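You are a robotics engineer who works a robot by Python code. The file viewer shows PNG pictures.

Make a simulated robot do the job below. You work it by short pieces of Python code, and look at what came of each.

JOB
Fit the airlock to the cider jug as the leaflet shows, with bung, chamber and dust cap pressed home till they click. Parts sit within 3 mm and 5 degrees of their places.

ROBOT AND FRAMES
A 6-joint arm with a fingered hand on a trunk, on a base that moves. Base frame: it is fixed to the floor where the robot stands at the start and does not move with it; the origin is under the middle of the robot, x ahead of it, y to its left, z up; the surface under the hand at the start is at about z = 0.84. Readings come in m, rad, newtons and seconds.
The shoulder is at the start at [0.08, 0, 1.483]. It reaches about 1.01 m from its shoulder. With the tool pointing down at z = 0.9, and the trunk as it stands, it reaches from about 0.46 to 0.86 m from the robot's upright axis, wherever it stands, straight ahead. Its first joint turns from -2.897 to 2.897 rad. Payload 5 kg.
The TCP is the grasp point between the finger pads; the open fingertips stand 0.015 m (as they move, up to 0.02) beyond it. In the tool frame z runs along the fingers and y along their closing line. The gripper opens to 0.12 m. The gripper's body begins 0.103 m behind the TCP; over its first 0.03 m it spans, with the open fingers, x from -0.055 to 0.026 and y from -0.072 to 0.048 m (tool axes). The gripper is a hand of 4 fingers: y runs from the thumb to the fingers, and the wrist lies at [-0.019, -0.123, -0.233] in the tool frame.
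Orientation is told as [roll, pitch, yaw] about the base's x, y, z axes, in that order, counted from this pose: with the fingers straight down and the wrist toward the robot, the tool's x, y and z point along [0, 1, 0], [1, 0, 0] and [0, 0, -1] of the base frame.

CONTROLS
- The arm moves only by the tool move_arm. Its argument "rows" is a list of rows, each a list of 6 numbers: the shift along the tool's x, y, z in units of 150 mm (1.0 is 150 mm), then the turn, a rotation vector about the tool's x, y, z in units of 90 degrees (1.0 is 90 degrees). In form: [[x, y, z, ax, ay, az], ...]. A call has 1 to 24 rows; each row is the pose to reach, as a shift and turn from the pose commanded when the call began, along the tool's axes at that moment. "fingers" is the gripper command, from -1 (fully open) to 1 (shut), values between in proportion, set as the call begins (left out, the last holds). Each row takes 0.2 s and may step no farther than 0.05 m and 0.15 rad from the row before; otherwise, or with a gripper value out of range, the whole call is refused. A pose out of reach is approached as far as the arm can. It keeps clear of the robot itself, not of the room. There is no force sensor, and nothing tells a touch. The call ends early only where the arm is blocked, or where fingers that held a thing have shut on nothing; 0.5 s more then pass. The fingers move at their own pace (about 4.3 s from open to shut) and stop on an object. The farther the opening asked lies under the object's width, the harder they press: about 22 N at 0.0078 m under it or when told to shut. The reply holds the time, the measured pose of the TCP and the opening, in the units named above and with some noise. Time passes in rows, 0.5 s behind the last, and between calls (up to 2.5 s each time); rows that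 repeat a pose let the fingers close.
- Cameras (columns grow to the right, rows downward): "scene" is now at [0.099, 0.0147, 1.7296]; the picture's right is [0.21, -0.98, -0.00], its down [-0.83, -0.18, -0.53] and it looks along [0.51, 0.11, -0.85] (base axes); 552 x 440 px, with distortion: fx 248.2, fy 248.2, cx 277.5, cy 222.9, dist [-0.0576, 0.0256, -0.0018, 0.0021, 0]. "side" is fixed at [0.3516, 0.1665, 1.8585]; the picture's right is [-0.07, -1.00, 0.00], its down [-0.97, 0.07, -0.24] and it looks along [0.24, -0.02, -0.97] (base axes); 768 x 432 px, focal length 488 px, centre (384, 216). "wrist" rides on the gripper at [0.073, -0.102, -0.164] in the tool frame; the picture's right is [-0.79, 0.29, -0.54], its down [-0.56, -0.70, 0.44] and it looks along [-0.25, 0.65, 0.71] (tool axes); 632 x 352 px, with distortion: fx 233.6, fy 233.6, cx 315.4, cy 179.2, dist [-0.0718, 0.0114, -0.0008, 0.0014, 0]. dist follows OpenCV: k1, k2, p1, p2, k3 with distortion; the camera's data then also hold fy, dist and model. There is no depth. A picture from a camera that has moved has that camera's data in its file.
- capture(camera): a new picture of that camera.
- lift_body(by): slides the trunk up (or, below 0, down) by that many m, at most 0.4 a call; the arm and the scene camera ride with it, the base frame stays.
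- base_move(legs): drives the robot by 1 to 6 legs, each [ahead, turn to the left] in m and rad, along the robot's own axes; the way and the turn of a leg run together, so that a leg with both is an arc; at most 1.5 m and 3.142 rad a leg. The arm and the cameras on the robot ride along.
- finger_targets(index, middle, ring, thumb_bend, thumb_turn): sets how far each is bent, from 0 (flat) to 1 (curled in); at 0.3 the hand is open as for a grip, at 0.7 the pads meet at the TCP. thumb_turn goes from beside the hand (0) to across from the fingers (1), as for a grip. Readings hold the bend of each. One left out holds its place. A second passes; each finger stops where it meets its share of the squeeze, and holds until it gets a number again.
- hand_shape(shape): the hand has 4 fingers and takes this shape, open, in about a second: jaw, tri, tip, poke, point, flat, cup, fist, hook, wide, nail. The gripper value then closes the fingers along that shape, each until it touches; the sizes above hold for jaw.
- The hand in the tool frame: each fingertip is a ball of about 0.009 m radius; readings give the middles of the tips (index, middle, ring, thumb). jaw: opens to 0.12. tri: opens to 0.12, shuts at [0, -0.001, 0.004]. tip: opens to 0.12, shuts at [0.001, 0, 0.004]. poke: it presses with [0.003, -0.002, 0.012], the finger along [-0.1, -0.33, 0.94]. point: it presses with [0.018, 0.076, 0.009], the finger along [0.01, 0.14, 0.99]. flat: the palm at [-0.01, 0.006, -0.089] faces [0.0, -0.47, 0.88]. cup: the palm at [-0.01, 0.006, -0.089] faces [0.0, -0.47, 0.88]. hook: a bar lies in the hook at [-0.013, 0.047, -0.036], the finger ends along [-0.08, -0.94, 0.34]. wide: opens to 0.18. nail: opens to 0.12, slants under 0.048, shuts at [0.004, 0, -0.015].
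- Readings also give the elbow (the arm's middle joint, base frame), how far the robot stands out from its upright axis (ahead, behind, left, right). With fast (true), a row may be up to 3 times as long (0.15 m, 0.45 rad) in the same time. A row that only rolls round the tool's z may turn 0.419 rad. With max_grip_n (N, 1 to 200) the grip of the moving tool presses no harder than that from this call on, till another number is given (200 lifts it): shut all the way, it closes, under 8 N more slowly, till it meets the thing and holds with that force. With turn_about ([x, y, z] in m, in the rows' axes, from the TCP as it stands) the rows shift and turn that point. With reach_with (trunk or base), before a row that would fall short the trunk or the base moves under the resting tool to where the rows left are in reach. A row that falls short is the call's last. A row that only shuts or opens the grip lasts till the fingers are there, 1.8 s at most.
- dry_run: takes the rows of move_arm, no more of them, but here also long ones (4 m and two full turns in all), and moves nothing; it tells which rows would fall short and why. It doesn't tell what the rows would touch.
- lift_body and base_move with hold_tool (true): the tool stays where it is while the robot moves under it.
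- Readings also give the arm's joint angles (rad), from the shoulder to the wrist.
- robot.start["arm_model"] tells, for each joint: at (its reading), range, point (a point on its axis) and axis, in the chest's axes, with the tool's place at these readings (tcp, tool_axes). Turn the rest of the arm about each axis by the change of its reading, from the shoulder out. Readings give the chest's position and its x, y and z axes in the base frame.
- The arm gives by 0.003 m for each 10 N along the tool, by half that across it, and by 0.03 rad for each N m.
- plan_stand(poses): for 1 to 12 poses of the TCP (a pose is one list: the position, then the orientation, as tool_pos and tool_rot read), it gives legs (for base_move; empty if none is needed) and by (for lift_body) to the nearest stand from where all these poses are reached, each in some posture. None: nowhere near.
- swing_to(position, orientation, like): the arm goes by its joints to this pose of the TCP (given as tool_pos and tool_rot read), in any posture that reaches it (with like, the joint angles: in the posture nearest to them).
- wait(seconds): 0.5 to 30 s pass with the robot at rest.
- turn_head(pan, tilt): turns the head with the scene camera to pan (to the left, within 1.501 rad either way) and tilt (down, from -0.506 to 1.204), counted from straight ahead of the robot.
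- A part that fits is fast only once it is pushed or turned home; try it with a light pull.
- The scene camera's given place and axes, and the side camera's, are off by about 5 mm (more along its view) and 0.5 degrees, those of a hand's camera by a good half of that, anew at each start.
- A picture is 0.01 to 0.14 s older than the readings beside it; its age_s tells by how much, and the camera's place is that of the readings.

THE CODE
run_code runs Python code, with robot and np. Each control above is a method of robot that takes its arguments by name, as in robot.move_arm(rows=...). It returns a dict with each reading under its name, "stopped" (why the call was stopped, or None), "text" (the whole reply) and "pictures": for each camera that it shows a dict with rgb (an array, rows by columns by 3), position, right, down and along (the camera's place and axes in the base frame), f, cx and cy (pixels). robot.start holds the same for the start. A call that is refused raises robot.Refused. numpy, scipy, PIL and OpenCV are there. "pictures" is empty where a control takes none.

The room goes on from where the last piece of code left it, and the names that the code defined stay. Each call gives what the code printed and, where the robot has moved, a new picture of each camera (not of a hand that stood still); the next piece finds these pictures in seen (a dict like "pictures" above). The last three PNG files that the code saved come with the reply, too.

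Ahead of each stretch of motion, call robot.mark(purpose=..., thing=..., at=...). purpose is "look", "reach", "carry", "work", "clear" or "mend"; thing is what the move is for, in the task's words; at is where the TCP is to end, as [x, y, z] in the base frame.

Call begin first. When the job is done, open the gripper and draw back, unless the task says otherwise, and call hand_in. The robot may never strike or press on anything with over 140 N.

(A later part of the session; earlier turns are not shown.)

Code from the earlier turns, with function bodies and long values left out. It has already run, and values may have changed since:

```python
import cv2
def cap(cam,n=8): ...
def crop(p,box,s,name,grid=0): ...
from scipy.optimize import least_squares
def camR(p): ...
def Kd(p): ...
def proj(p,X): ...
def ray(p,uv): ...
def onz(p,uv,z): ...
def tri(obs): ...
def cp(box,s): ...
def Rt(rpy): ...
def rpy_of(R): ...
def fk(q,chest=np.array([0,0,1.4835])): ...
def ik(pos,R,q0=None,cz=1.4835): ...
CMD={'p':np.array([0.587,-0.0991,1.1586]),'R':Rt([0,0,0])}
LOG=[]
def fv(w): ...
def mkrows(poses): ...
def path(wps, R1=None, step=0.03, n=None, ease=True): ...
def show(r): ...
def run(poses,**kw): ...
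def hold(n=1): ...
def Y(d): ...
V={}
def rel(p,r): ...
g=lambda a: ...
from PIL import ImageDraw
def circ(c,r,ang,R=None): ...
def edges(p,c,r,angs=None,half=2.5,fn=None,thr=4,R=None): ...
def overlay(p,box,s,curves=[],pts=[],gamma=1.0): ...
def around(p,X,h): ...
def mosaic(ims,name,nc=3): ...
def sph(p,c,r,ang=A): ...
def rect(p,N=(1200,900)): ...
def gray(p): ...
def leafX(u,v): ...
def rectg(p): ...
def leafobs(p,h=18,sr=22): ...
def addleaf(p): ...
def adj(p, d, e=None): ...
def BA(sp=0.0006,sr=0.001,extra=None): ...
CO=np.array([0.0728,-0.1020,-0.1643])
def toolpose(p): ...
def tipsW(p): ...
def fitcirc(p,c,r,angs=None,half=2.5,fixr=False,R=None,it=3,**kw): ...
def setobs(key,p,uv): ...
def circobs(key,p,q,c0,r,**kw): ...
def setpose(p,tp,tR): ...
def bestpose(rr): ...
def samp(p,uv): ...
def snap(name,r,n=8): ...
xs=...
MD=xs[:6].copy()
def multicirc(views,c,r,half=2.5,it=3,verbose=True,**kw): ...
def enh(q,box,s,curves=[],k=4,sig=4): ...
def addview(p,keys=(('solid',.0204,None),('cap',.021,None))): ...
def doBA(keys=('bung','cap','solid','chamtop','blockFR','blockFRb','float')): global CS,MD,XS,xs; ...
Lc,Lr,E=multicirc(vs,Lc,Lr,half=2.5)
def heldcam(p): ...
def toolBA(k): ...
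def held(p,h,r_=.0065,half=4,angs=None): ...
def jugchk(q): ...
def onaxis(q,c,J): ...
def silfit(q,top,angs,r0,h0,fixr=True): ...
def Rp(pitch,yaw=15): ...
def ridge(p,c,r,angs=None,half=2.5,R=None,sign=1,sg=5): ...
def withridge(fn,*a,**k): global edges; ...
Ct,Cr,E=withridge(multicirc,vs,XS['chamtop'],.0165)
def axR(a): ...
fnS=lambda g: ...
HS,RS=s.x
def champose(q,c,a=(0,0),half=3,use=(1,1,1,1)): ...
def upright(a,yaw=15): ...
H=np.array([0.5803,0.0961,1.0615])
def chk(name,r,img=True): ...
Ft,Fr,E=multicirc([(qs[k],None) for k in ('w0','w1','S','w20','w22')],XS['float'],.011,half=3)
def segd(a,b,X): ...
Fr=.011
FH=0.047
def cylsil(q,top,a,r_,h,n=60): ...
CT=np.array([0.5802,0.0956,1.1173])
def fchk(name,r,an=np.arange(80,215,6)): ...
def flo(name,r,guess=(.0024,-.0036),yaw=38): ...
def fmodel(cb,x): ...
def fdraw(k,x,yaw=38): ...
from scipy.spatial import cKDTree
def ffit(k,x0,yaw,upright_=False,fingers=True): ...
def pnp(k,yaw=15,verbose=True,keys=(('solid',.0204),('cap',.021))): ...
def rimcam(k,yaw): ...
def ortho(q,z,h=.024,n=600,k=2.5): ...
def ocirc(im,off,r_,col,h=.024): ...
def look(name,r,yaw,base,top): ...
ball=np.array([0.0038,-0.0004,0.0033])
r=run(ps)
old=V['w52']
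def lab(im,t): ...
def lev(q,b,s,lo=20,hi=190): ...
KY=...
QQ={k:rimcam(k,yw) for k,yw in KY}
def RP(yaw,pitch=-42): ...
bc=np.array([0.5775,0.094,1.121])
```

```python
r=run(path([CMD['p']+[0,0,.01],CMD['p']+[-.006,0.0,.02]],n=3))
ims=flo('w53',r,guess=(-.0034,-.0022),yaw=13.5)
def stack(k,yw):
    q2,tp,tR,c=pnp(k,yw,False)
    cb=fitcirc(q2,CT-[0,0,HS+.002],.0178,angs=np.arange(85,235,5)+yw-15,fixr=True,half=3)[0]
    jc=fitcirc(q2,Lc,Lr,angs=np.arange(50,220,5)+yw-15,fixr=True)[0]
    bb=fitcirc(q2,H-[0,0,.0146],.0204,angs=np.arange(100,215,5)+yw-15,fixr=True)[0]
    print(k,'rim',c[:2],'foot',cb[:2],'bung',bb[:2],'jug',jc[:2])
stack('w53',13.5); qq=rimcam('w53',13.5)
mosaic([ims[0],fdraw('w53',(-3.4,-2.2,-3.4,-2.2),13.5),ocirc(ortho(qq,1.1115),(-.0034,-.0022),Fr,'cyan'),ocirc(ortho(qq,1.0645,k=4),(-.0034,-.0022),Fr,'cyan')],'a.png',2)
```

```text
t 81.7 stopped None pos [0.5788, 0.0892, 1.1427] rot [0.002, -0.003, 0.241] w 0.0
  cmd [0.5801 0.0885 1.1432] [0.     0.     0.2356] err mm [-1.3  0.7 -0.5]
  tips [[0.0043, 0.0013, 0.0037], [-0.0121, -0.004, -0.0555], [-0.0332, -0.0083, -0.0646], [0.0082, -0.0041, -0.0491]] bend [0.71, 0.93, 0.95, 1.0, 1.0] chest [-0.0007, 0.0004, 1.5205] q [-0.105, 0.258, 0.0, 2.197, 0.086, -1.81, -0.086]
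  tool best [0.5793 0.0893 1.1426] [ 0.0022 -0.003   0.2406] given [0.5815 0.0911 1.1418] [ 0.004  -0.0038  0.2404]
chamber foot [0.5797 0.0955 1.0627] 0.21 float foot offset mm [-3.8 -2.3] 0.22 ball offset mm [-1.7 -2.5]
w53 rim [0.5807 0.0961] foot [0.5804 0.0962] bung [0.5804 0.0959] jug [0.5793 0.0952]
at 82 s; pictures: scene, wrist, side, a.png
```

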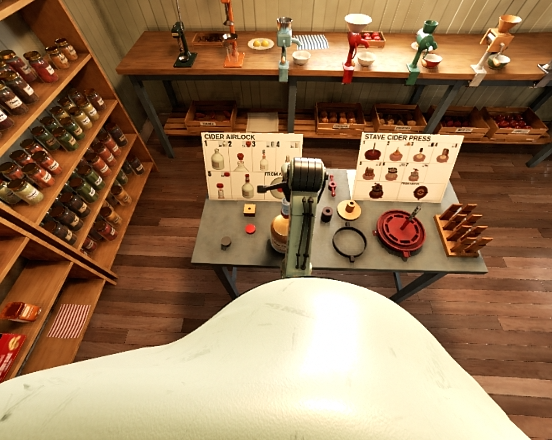

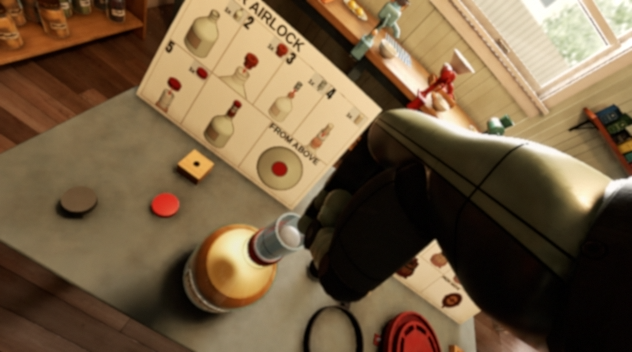

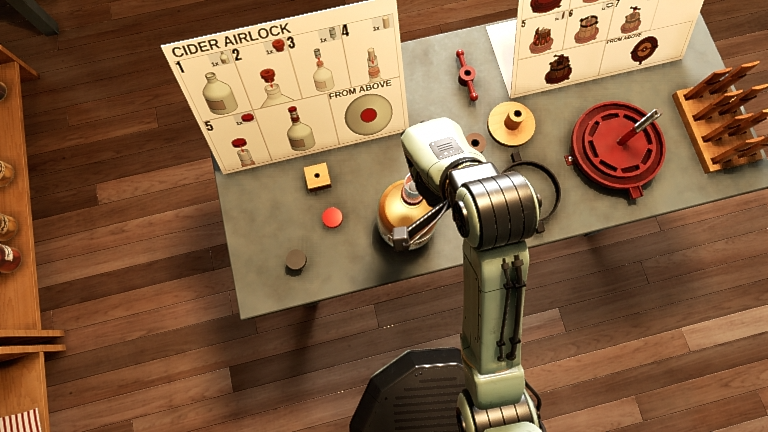

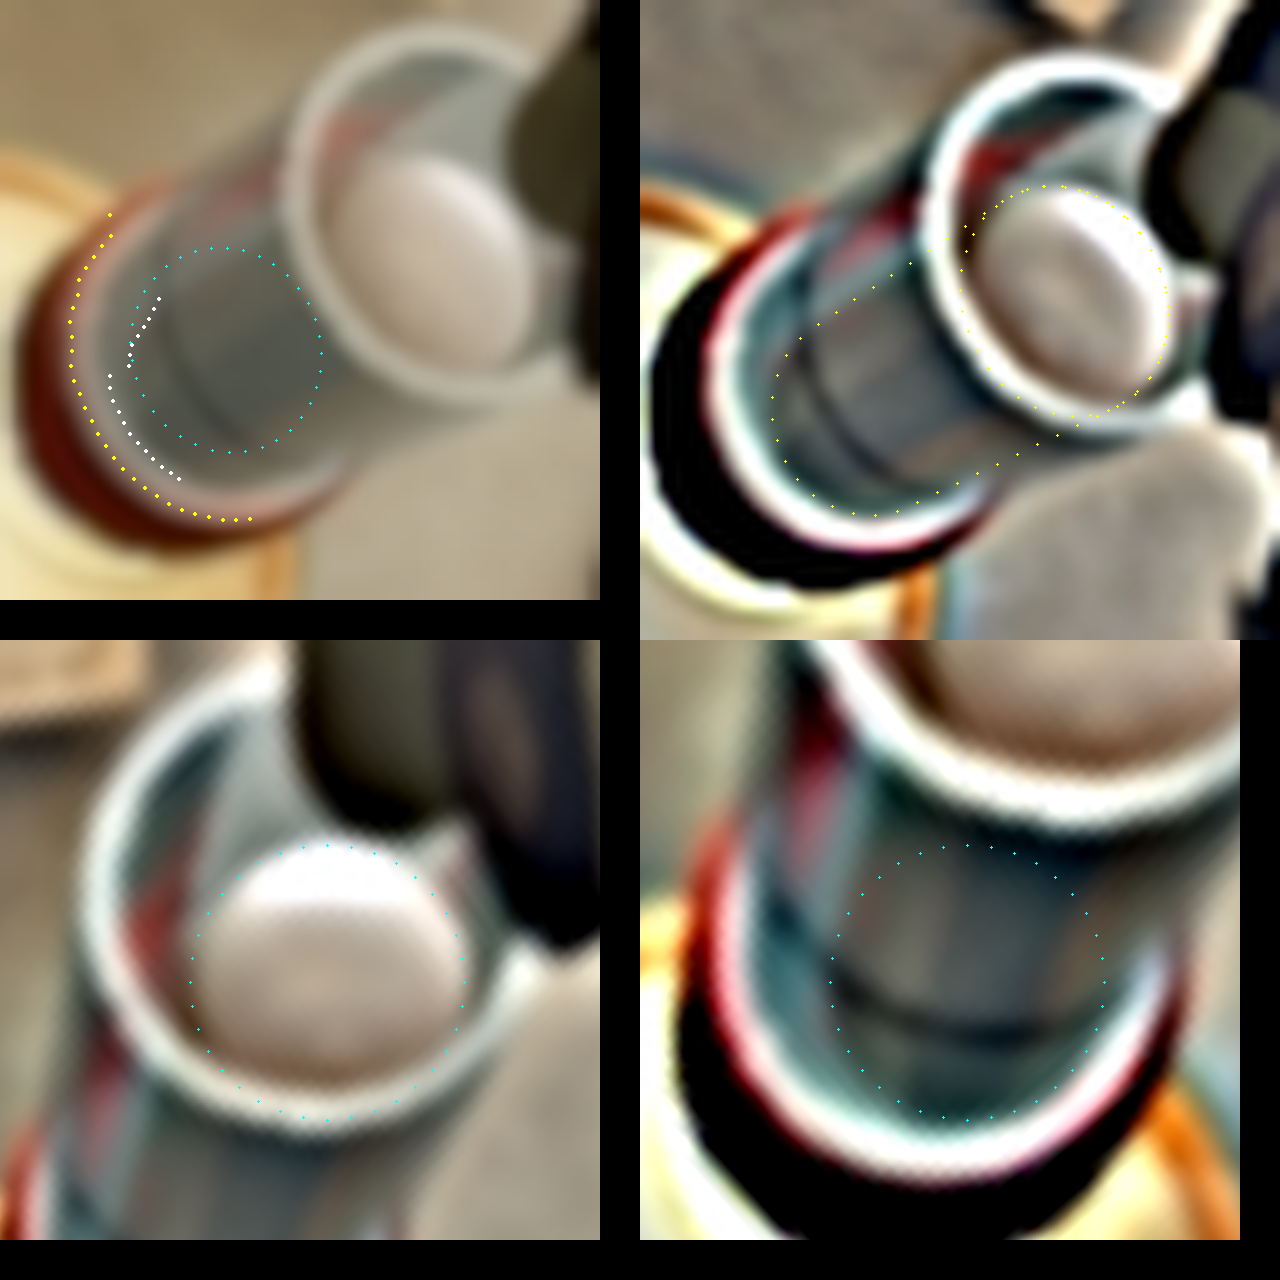

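```python
ball=np.array([0.004,0.0,0.0034])
b0=CMD['p']+CMD['R']@ball; b1=np.array([0.577,0.0939,1.135])
ps=[]
for u in (0.08,.22,.4,.58,.76,.91,1):
    Ru=RP(13.5-5.5*u,-40*u); ps.append((b0+u*u*(b1-b0)-Ru@ball,Ru))
r=run(ps)
def sidelook(name,r,base,top,yaw):
    p=snap(name,r,16); q=adj(p,MD)
    s=cap('side',8); SA=adj(s,xs[6:12]); p['side']=SA
    # align the camera on the chamber rim (shift across the view only)
    an=np.arange(70,215,6)+yaw-8
    for it in range(3):
        e=ridge(q,CT,Cr,an,4 if it==0 else 2); cv=proj(q,circ(CT,Cr,np.radians(np.arange(0,360,.25)))); tr=cKDTree(cv)
        sh=least_squares(lambda x:tr.query(e-x)[0],[.01,.01],loss='cauchy',f_scale=.3,diff_step=None,jac='3-point',x_scale=1).x
        dist=(CT-q['position'])@q['along']; q=adj(q,np.r_[-sh*dist/q['f'],0,0,0,0])
    tp,tR=toolpose(adj(q,-MD)); bl=tp+tR@np.array(r['fingertips'][0]); print('tool',tp,'ball',np.round((bl[:2]-CT[:2])*1000,1),round(bl[2],4)); p['q']=q
    t_,b_,a,R=fmodel(CT,np.r_[base,top]/1000); b=around(q,CT-[0,0,.02],48)
    im=enh(q,b,7,k=3,sig=3); dr=ImageDraw.Draw(im)
    for P_,col in ((cylsil(q,t_,a,Fr,FH,60)[0],'yellow'),(cylsil(q,CT,(0,0),.0179,.0555,60)[0],'cyan'),(e,'red')):
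        for u in (P_-b[:2])*7: dr.ellipse([u[0]-1,u[1]-1,u[0]+1,u[1]+1],fill=col)
    mosaic([overlay(q,b,7,gamma=.8),im,ocirc(ortho(SA,1.1115,k=1.5),np.array(top)/1000,Fr,'cyan'),overlay(SA,around(SA,CT,30),10)],'a.png',2)
sidelook('w54',r,(-3.4,-2.2),(-3.4,-2.2),8)
```

```text
t 83.4 stopped None pos [0.5728, 0.09, 1.1375] rot [0.004, -0.698, 0.135] w 0.0
  cmd [0.5754 0.0896 1.1376] [-0.     -0.6981  0.1396] err mm [-2.6  0.4 -0.1]
  tips [[0.0043, 0.0013, 0.0037], [-0.0121, -0.004, -0.0555], [-0.0332, -0.0083, -0.0646], [0.0082, -0.0041, -0.0491]] bend [0.71, 0.93, 0.95, 1.0, 1.0] chest [-0.0009, 0.0003, 1.5205] q [-0.145, -0.248, 0.0, 2.29, -0.012, -0.7, 0.014]
  tool best [0.5734 0.09   1.137 ] [ 0.0039 -0.6972  0.1345] given [0.576  0.0918 1.1375] [ 0.0026 -0.6989  0.1375]
tool [0.5734 0.0901 1.137 ] ball [-4.  -0.8] 1.135
at 83 s; pictures: scene, wrist, side, a.png
```

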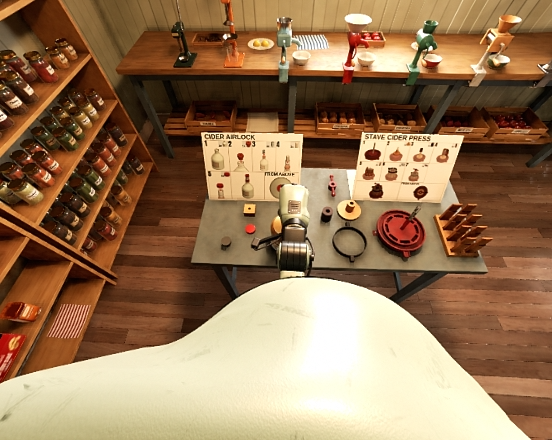

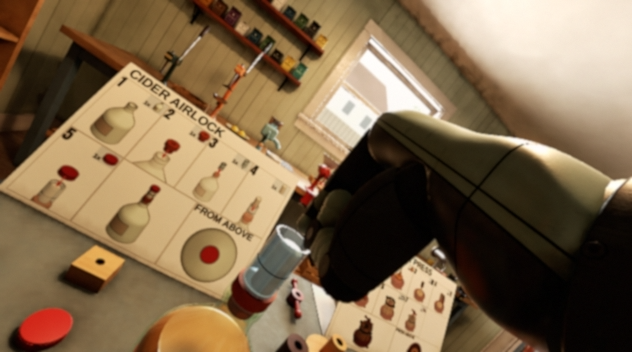

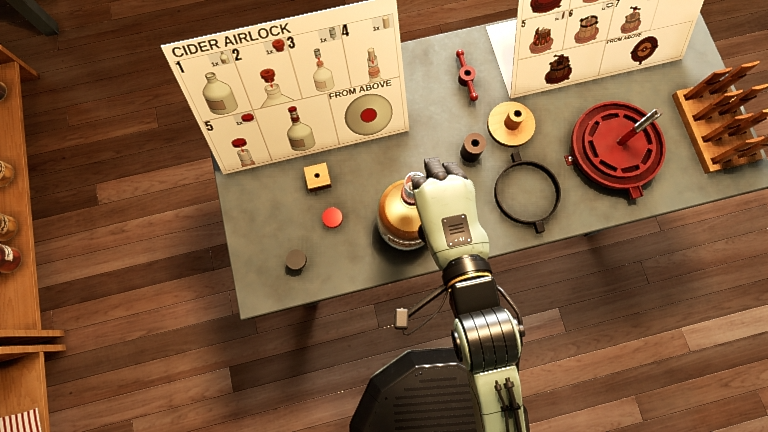

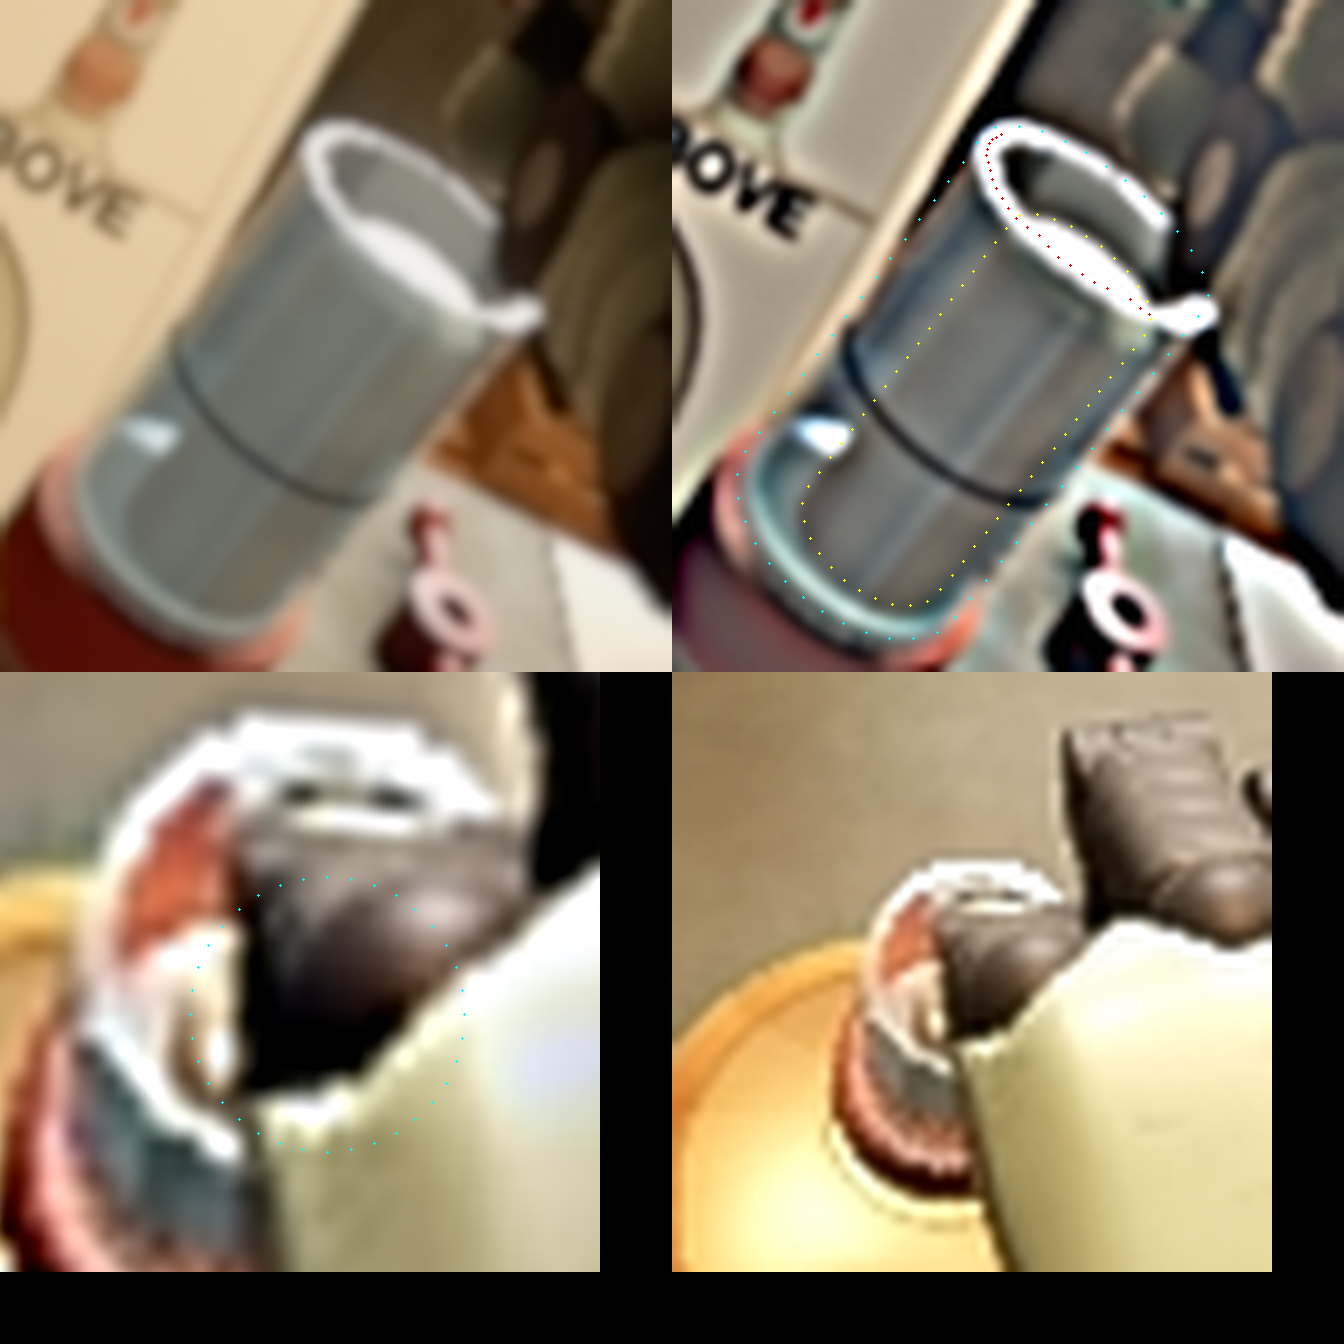

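```python
import inspect
r=LOG[-1][1]
print({k:v for k,v in r.items() if k not in('pictures','text')})
sidelook('w55',r,(-3.4,-2.2),(-3.4,-2.2),8)
from PIL import Image
Image.fromarray(np.clip(V['w55']['rgb'],0,255).astype('uint8')).resize((1264,704),Image.LANCZOS).save('b.png')
Image.fromarray(np.clip(V['w55']['side']['rgb'],0,255).astype('uint8')).resize((1536,864),Image.LANCZOS).save('c.png')
```

```text
{'stopped': None, 'clock': 83.4, 'tool_pos': [0.5728, 0.09, 1.1375], 'tool_rot': [0.004, -0.698, 0.135], 'gripper_width': 0.0, 'shape': 'poke', 'bend': [0.71, 0.93, 0.95, 1.0, 1.0], 'fingertips': [[0.0043, 0.0013, 0.0037], [-0.0121, -0.004, -0.0555], [-0.0332, -0.0083, -0.0646], [0.0082, -0.0041, -0.0491]], 'joint angles': [-0.145, -0.248, 0.0, 2.29, -0.012, -0.7, 0.014], 'elbow': [0.0187, -0.0094, 1.119], "joints allow a turn about the tool's z of": [1.92, -1.92], 'trunk travel left (down, up)': [-0.799, 0.041], 'robot x, y, heading': [-0.001, -0.0009, -0.002], 'stands out': [0.6, 0.296, 0.338, 0.338], 'chest position': [-0.0009, 0.0003, 1.5205], 'chest axes': [[1.0, 0.0, 0.0002], [0.0, 1.0, 0.0], [-0.0002, 0.0, 1.0]], 'head pan, tilt': [0.211, 1.018]}
  tool best [0.5734 0.09   1.137 ] [ 0.0039 -0.6972  0.1345] given [0.576  0.0918 1.1375] [ 0.0026 -0.6989  0.1375]
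tool [0.5734 0.0901 1.137 ] ball [-4.  -0.8] 1.135
at 83 s; pictures: a.png, b.png, c.png
```

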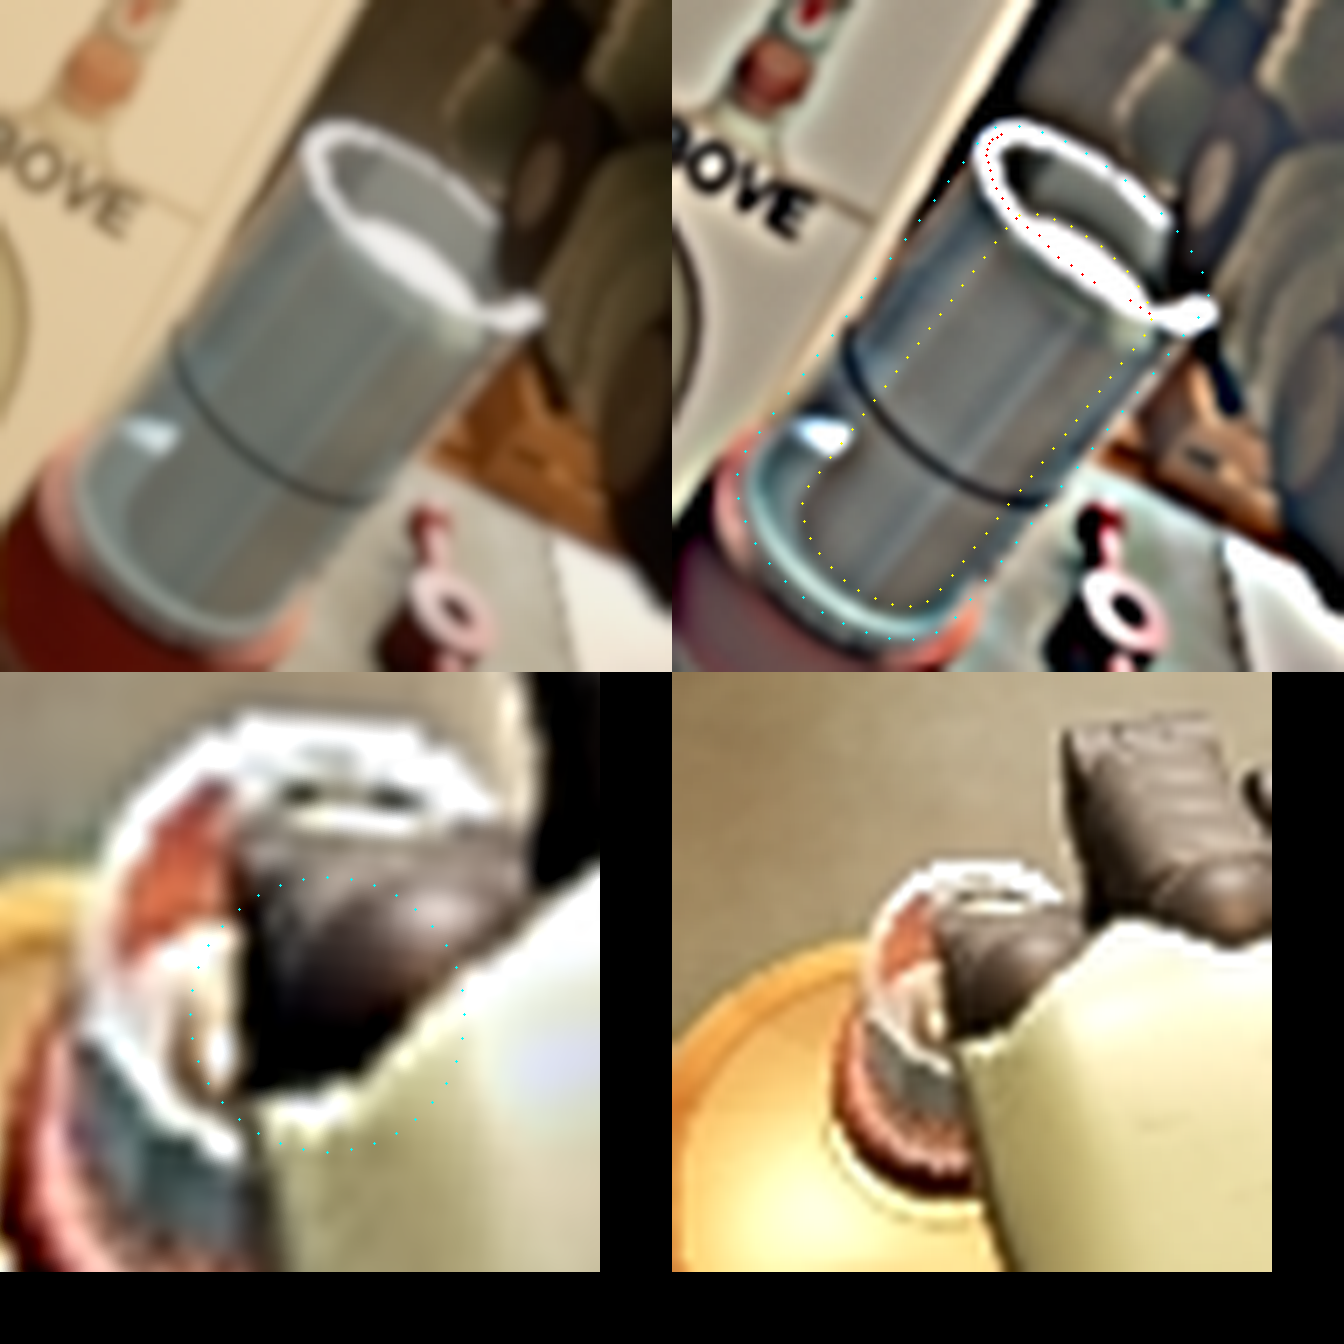

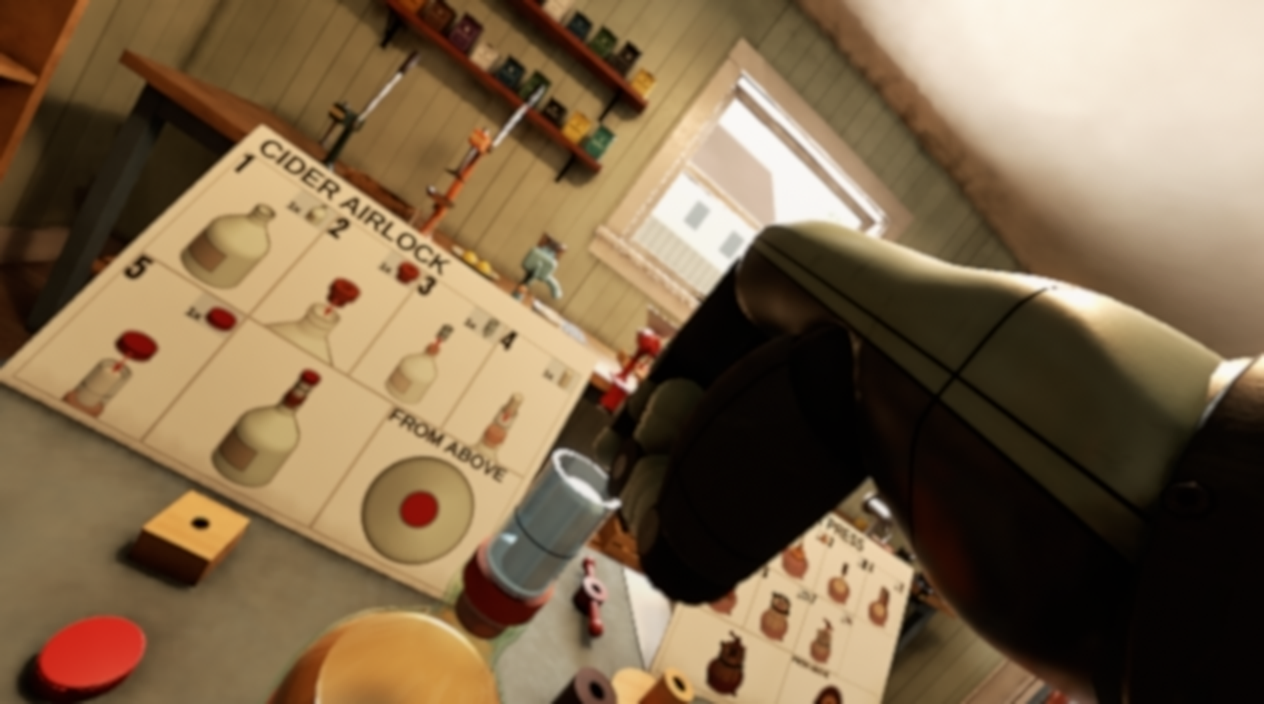

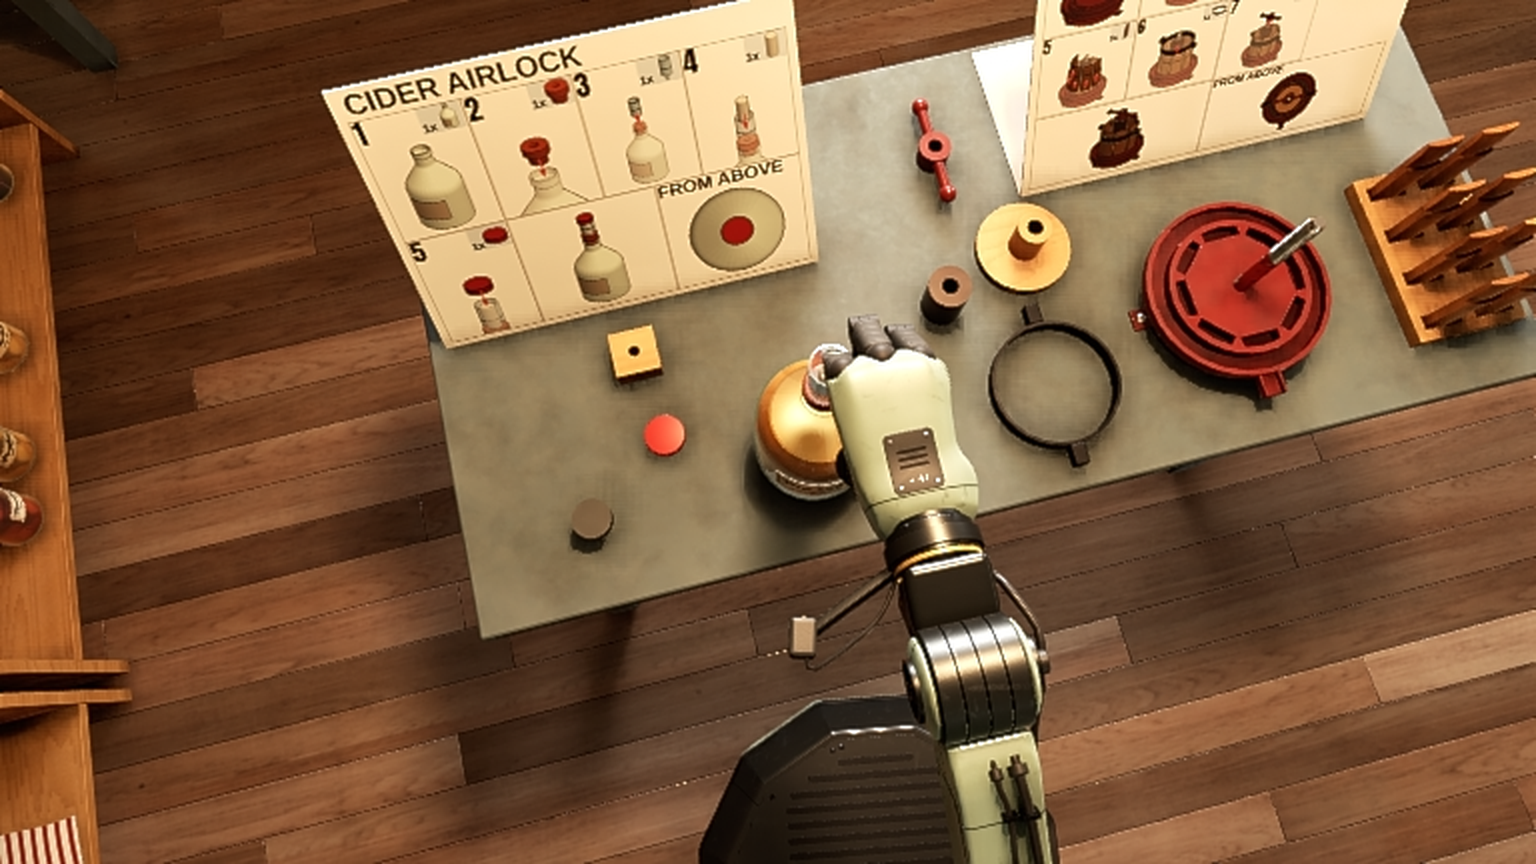

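```python
robot.mark(purpose='mend',thing='float',at=[0.5757,0.0888,1.1225])
r=run(path([[0.5757,0.0888,1.128]],n=2)+[(np.array([0.5757,0.0888,z]),CMD['R']) for z in (1.125,1.1235,1.1225)])
print(r['bend'],r['fingertips'][0])
sidelook('w56',r,(-3.4,-2.2),(-3.4,-2.2),8)
```

```text
t 84.5 stopped None pos [0.574, 0.088, 1.1232] rot [0.004, -0.698, 0.135] w 0.0
  cmd [0.5757 0.0888 1.1225] [-0.     -0.6981  0.1396] err mm [-1.7 -0.8  0.7]
  tips [[0.0037, 0.002, 0.0041], [-0.0121, -0.004, -0.0555], [-0.0332, -0.0083, -0.0646], [0.0082, -0.0041, -0.0491]] bend [0.71, 0.93, 0.95, 1.0, 1.0] chest [-0.0008, 0.0003, 1.5205] q [-0.14, -0.258, 0.0, 2.255, -0.003, -0.653, 0.007]
[0.71, 0.93, 0.95, 1.0, 1.0] [0.0037, 0.002, 0.0041]
  tool best [0.5747 0.0886 1.1231] [ 0.0046 -0.6981  0.1344] given [0.5776 0.0891 1.122 ] [ 0.0042 -0.698   0.136 ]
tool [0.5747 0.0894 1.1227] ball [-1.9 -1.9] 1.1209
at 85 s; pictures: scene, wrist, side, a.png
```

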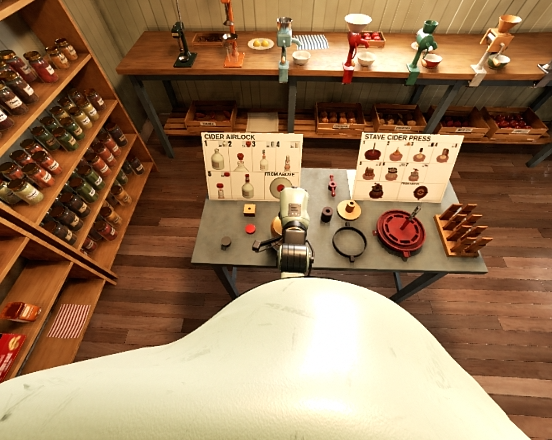

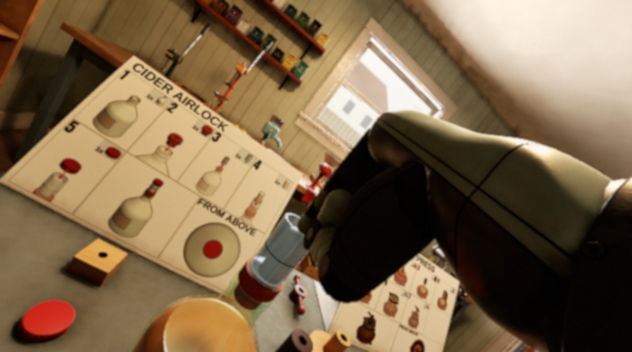

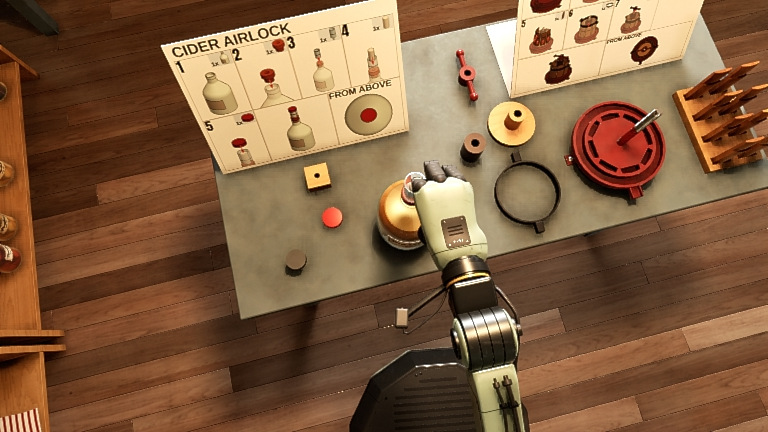

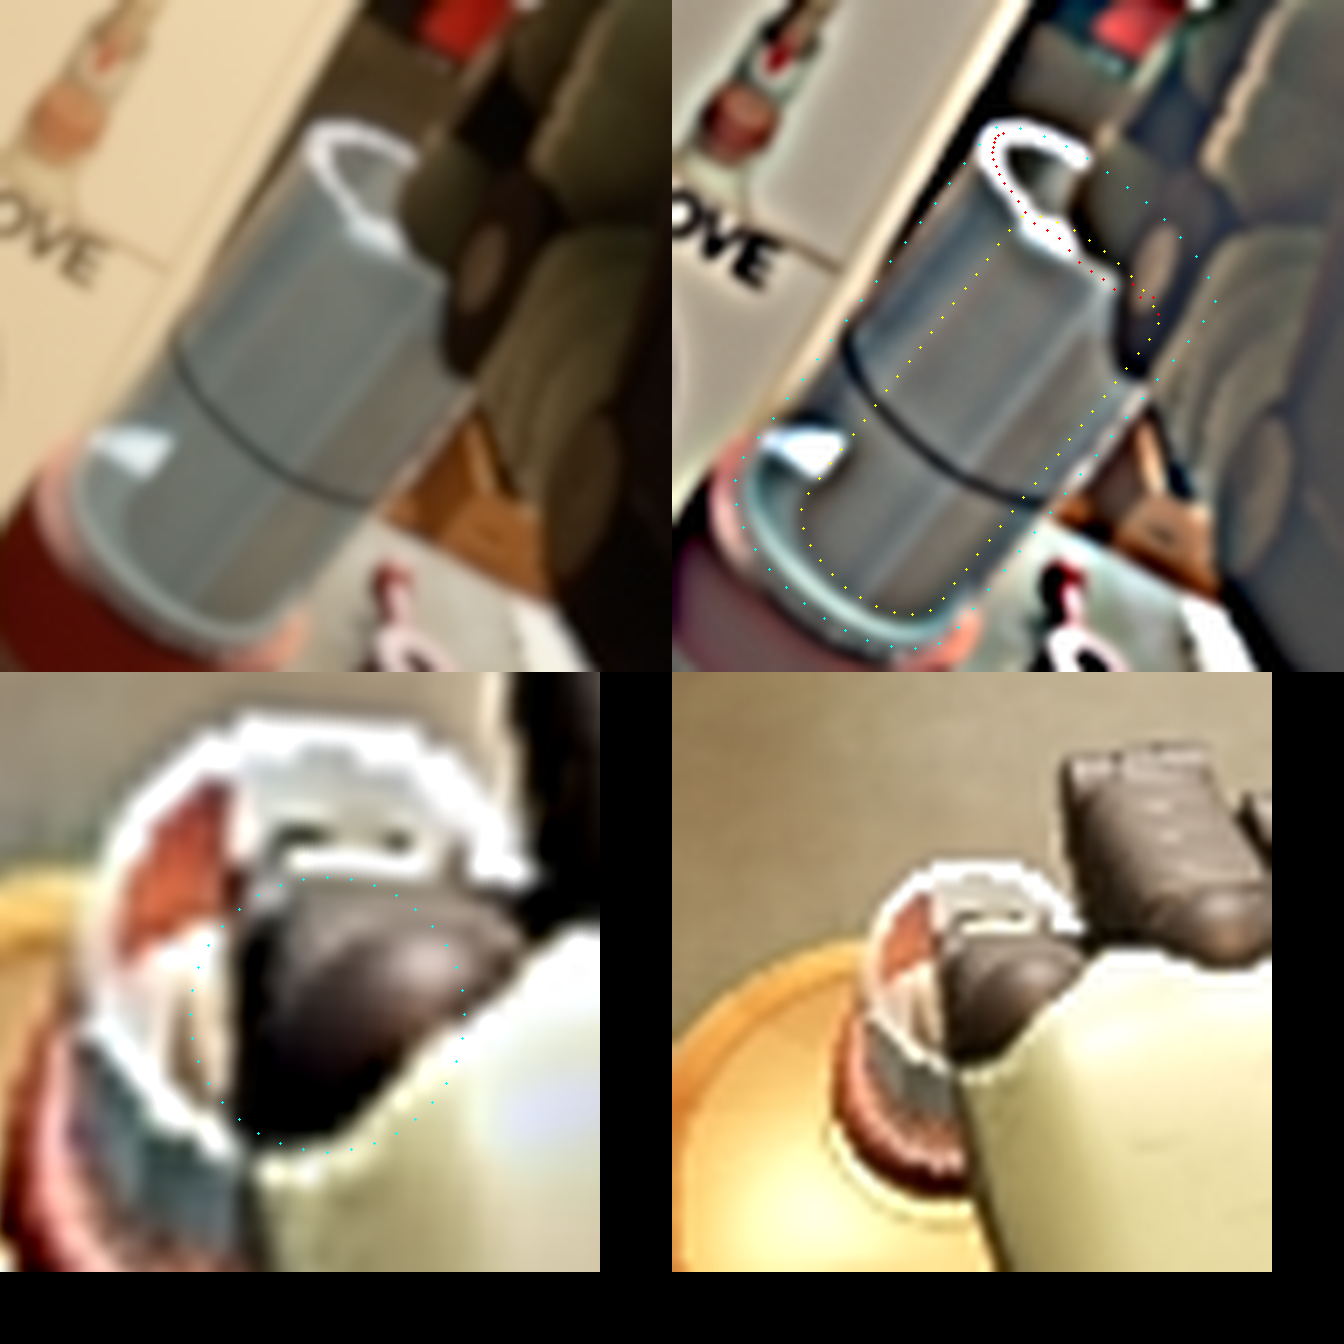

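```python
p0=CMD['p']+[-0.0008,0,-0.0015]
robot.mark(purpose='mend',thing='float',at=[float(v) for v in p0+[.0034,.0022,0]])
r=run([(p0,CMD['R'])]*2+[(p0+np.array([.0034,.0022,0])*u,CMD['R']) for u in (.3,.65,1)])
print(r['bend'],r['fingertips'][0])
sidelook('w57',r,(-3.4,-2.2),(0,0),8)
```

```text
t 86.0 stopped None pos [0.5771, 0.0918, 1.122] rot [0.005, -0.699, 0.134] w 0.0
  cmd [0.5783 0.091  1.121 ] [-0.     -0.6981  0.1396] err mm [-1.2  0.8  1. ]
  tips [[0.0046, 0.0002, 0.0031], [-0.0121, -0.004, -0.0555], [-0.0332, -0.0083, -0.0646], [0.0082, -0.0041, -0.0491]] bend [0.71, 0.93, 0.95, 1.0, 1.0] chest [-0.0011, 0.0003, 1.5205] q [-0.147, -0.253, 0.0, 2.246, -0.014, -0.649, 0.017]
[0.71, 0.93, 0.95, 1.0, 1.0] [0.0046, 0.0002, 0.0031]
  tool best [0.5773 0.0916 1.1217] [ 0.0049 -0.6987  0.1341] given [0.5799 0.0916 1.1208] [ 0.0023 -0.7001  0.1373]
tool [0.5771 0.0894 1.122 ] ball [-1.6 -1.3] 1.1198
at 86 s; pictures: scene, wrist, side, a.png
```

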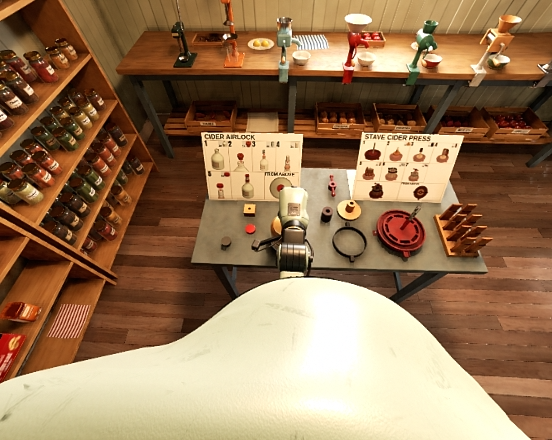

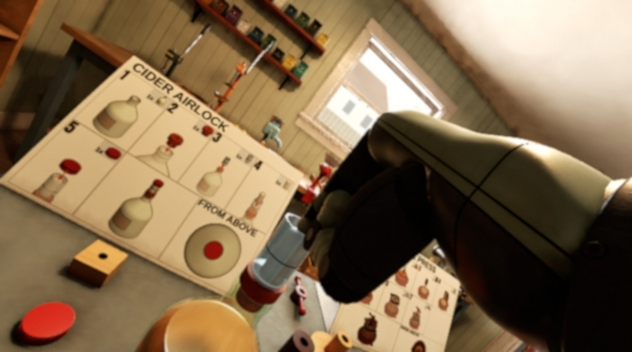

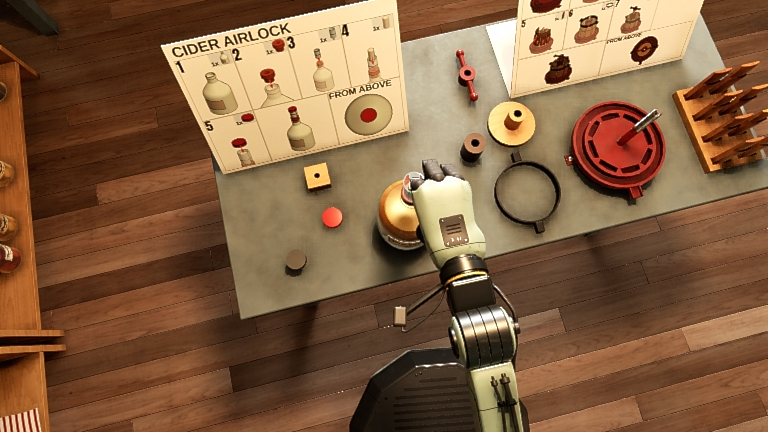

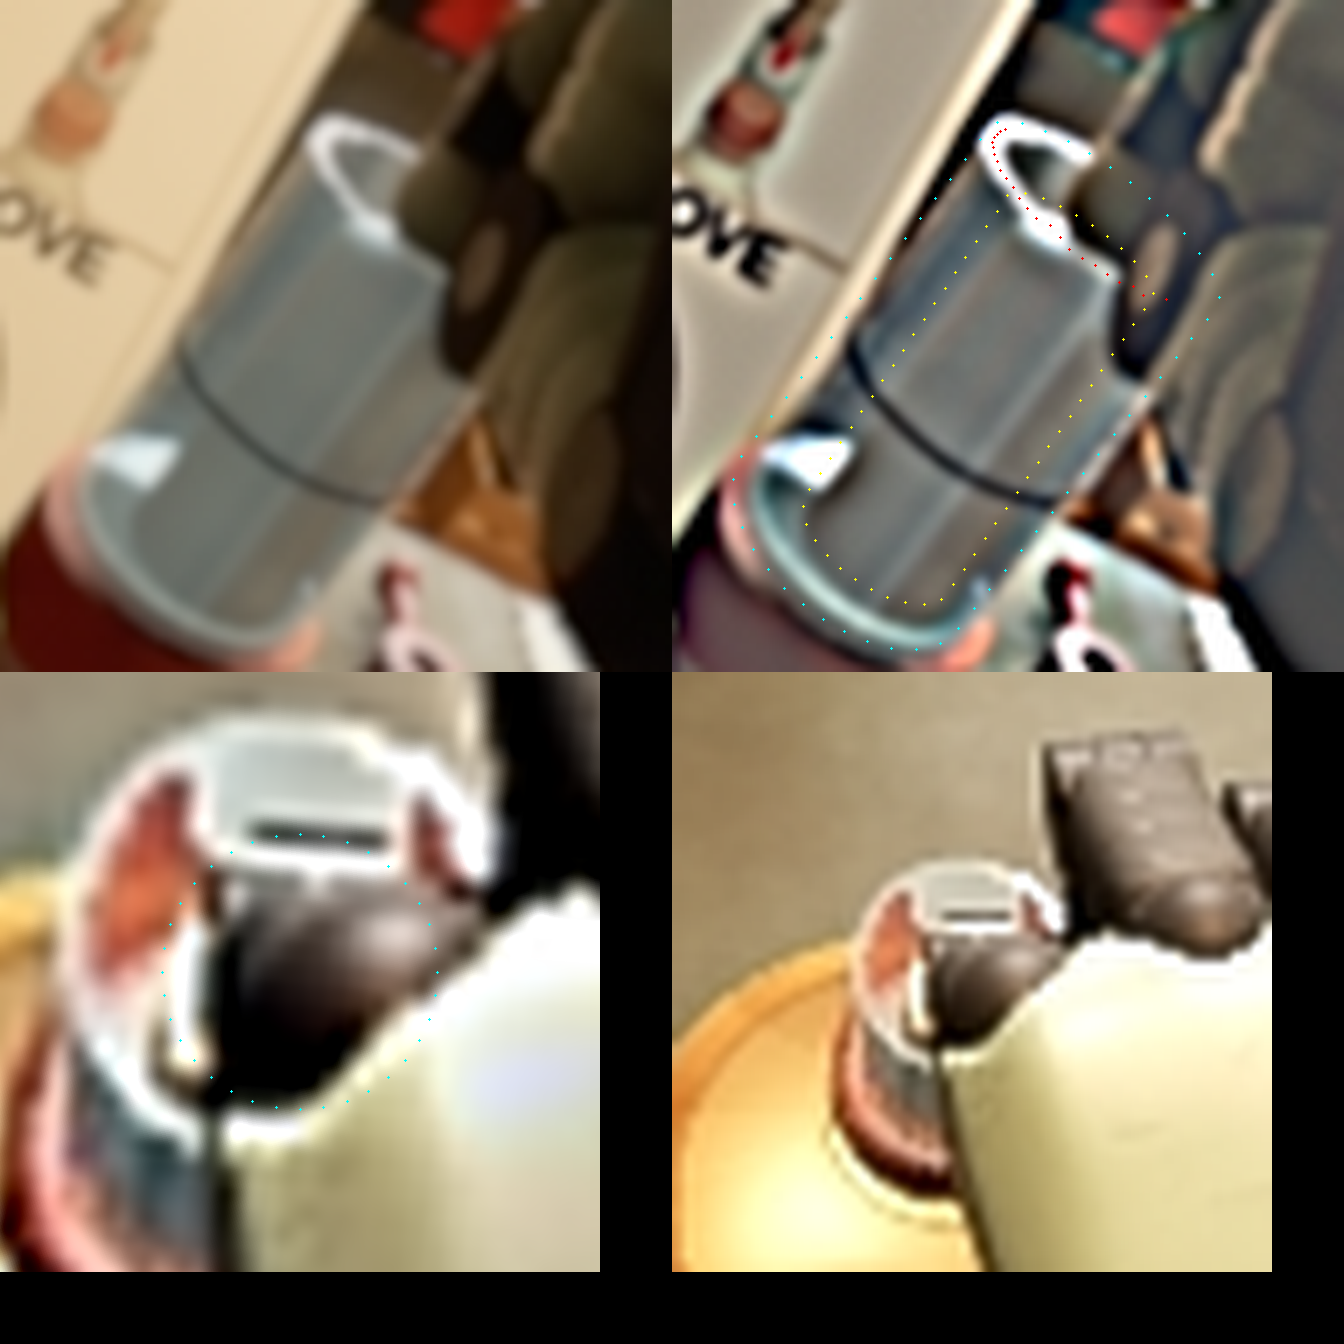

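```python
a=V['w55']['side']; b_=V['w57']['side']; c_=V['w56']['side']
bx=around(a,CT-[0,0,.06],50)
def crop(p,bx,k):
    return Image.fromarray(np.clip(p['rgb'],0,255).astype('uint8')).crop(tuple(int(v) for v in bx)).resize((int(bx[2]-bx[0])*k,int(bx[3]-bx[1])*k),Image.BICUBIC)
d=dict(a); d['rgb']=128+3*(b_['rgb'].astype(float)-a['rgb'].astype(float))
d2=dict(a); d2['rgb']=128+3*(c_['rgb'].astype(float)-a['rgb'].astype(float))
mosaic([crop(a,bx,6),crop(b_,bx,6),crop(d2,bx,6),crop(d,bx,6)],'a.png',2)
for k in ('w55','w56','w57'):
    print(k,V[k]['r']['fingertips'][0],V[k]['tp']-V[k]['cmd']['p'])
print([ (l[1]['clock'],l[1]['fingertips'][0]) for l in LOG[-20:]])
```

```text
w55 [0.0043, 0.0013, 0.0037] [-0.002   0.0004 -0.0007]
w56 [0.0037, 0.002, 0.0041] [-0.001  -0.0002  0.0006]
w57 [0.0046, 0.0002, 0.0031] [-0.001   0.0006  0.0007]
[(56.6, [0.0106, 0.0162, 0.0038]), (59.6, [0.0119, 0.0169, 0.0041]), (61.3, [0.0101, 0.0159, 0.0055]), (62.8, [0.0112, 0.0241, 0.005]), (64.2, [0.0112, 0.0241, 0.005]), (67.3, [0.0041, -0.0004, 0.003]), (68.4, [0.0041, -0.0004, 0.003]), (69.4, [0.0031, 0.0023, 0.004]), (71.2, [0.0033, 0.0044, 0.0052]), (72.0, [0.004, -0.0003, 0.0036]), (73.5, [0.004, -0.0003, 0.0036]), (75.1, [0.0039, 0.0004, 0.0034]), (76.6, [0.004, -0.0011, 0.0033]), (77.5, [0.0034, -0.0003, 0.0025]), (79.0, [0.0034, -0.0003, 0.0025]), (80.7, [0.0036, -0.0001, 0.0031]), (81.7, [0.0043, 0.0013, 0.0037]), (83.4, [0.0043, 0.0013, 0.0037]), (84.5, [0.0037, 0.002, 0.0041]), (86.0, [0.0046, 0.0002, 0.0031])]
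at 86 s; pictures: a.png
```

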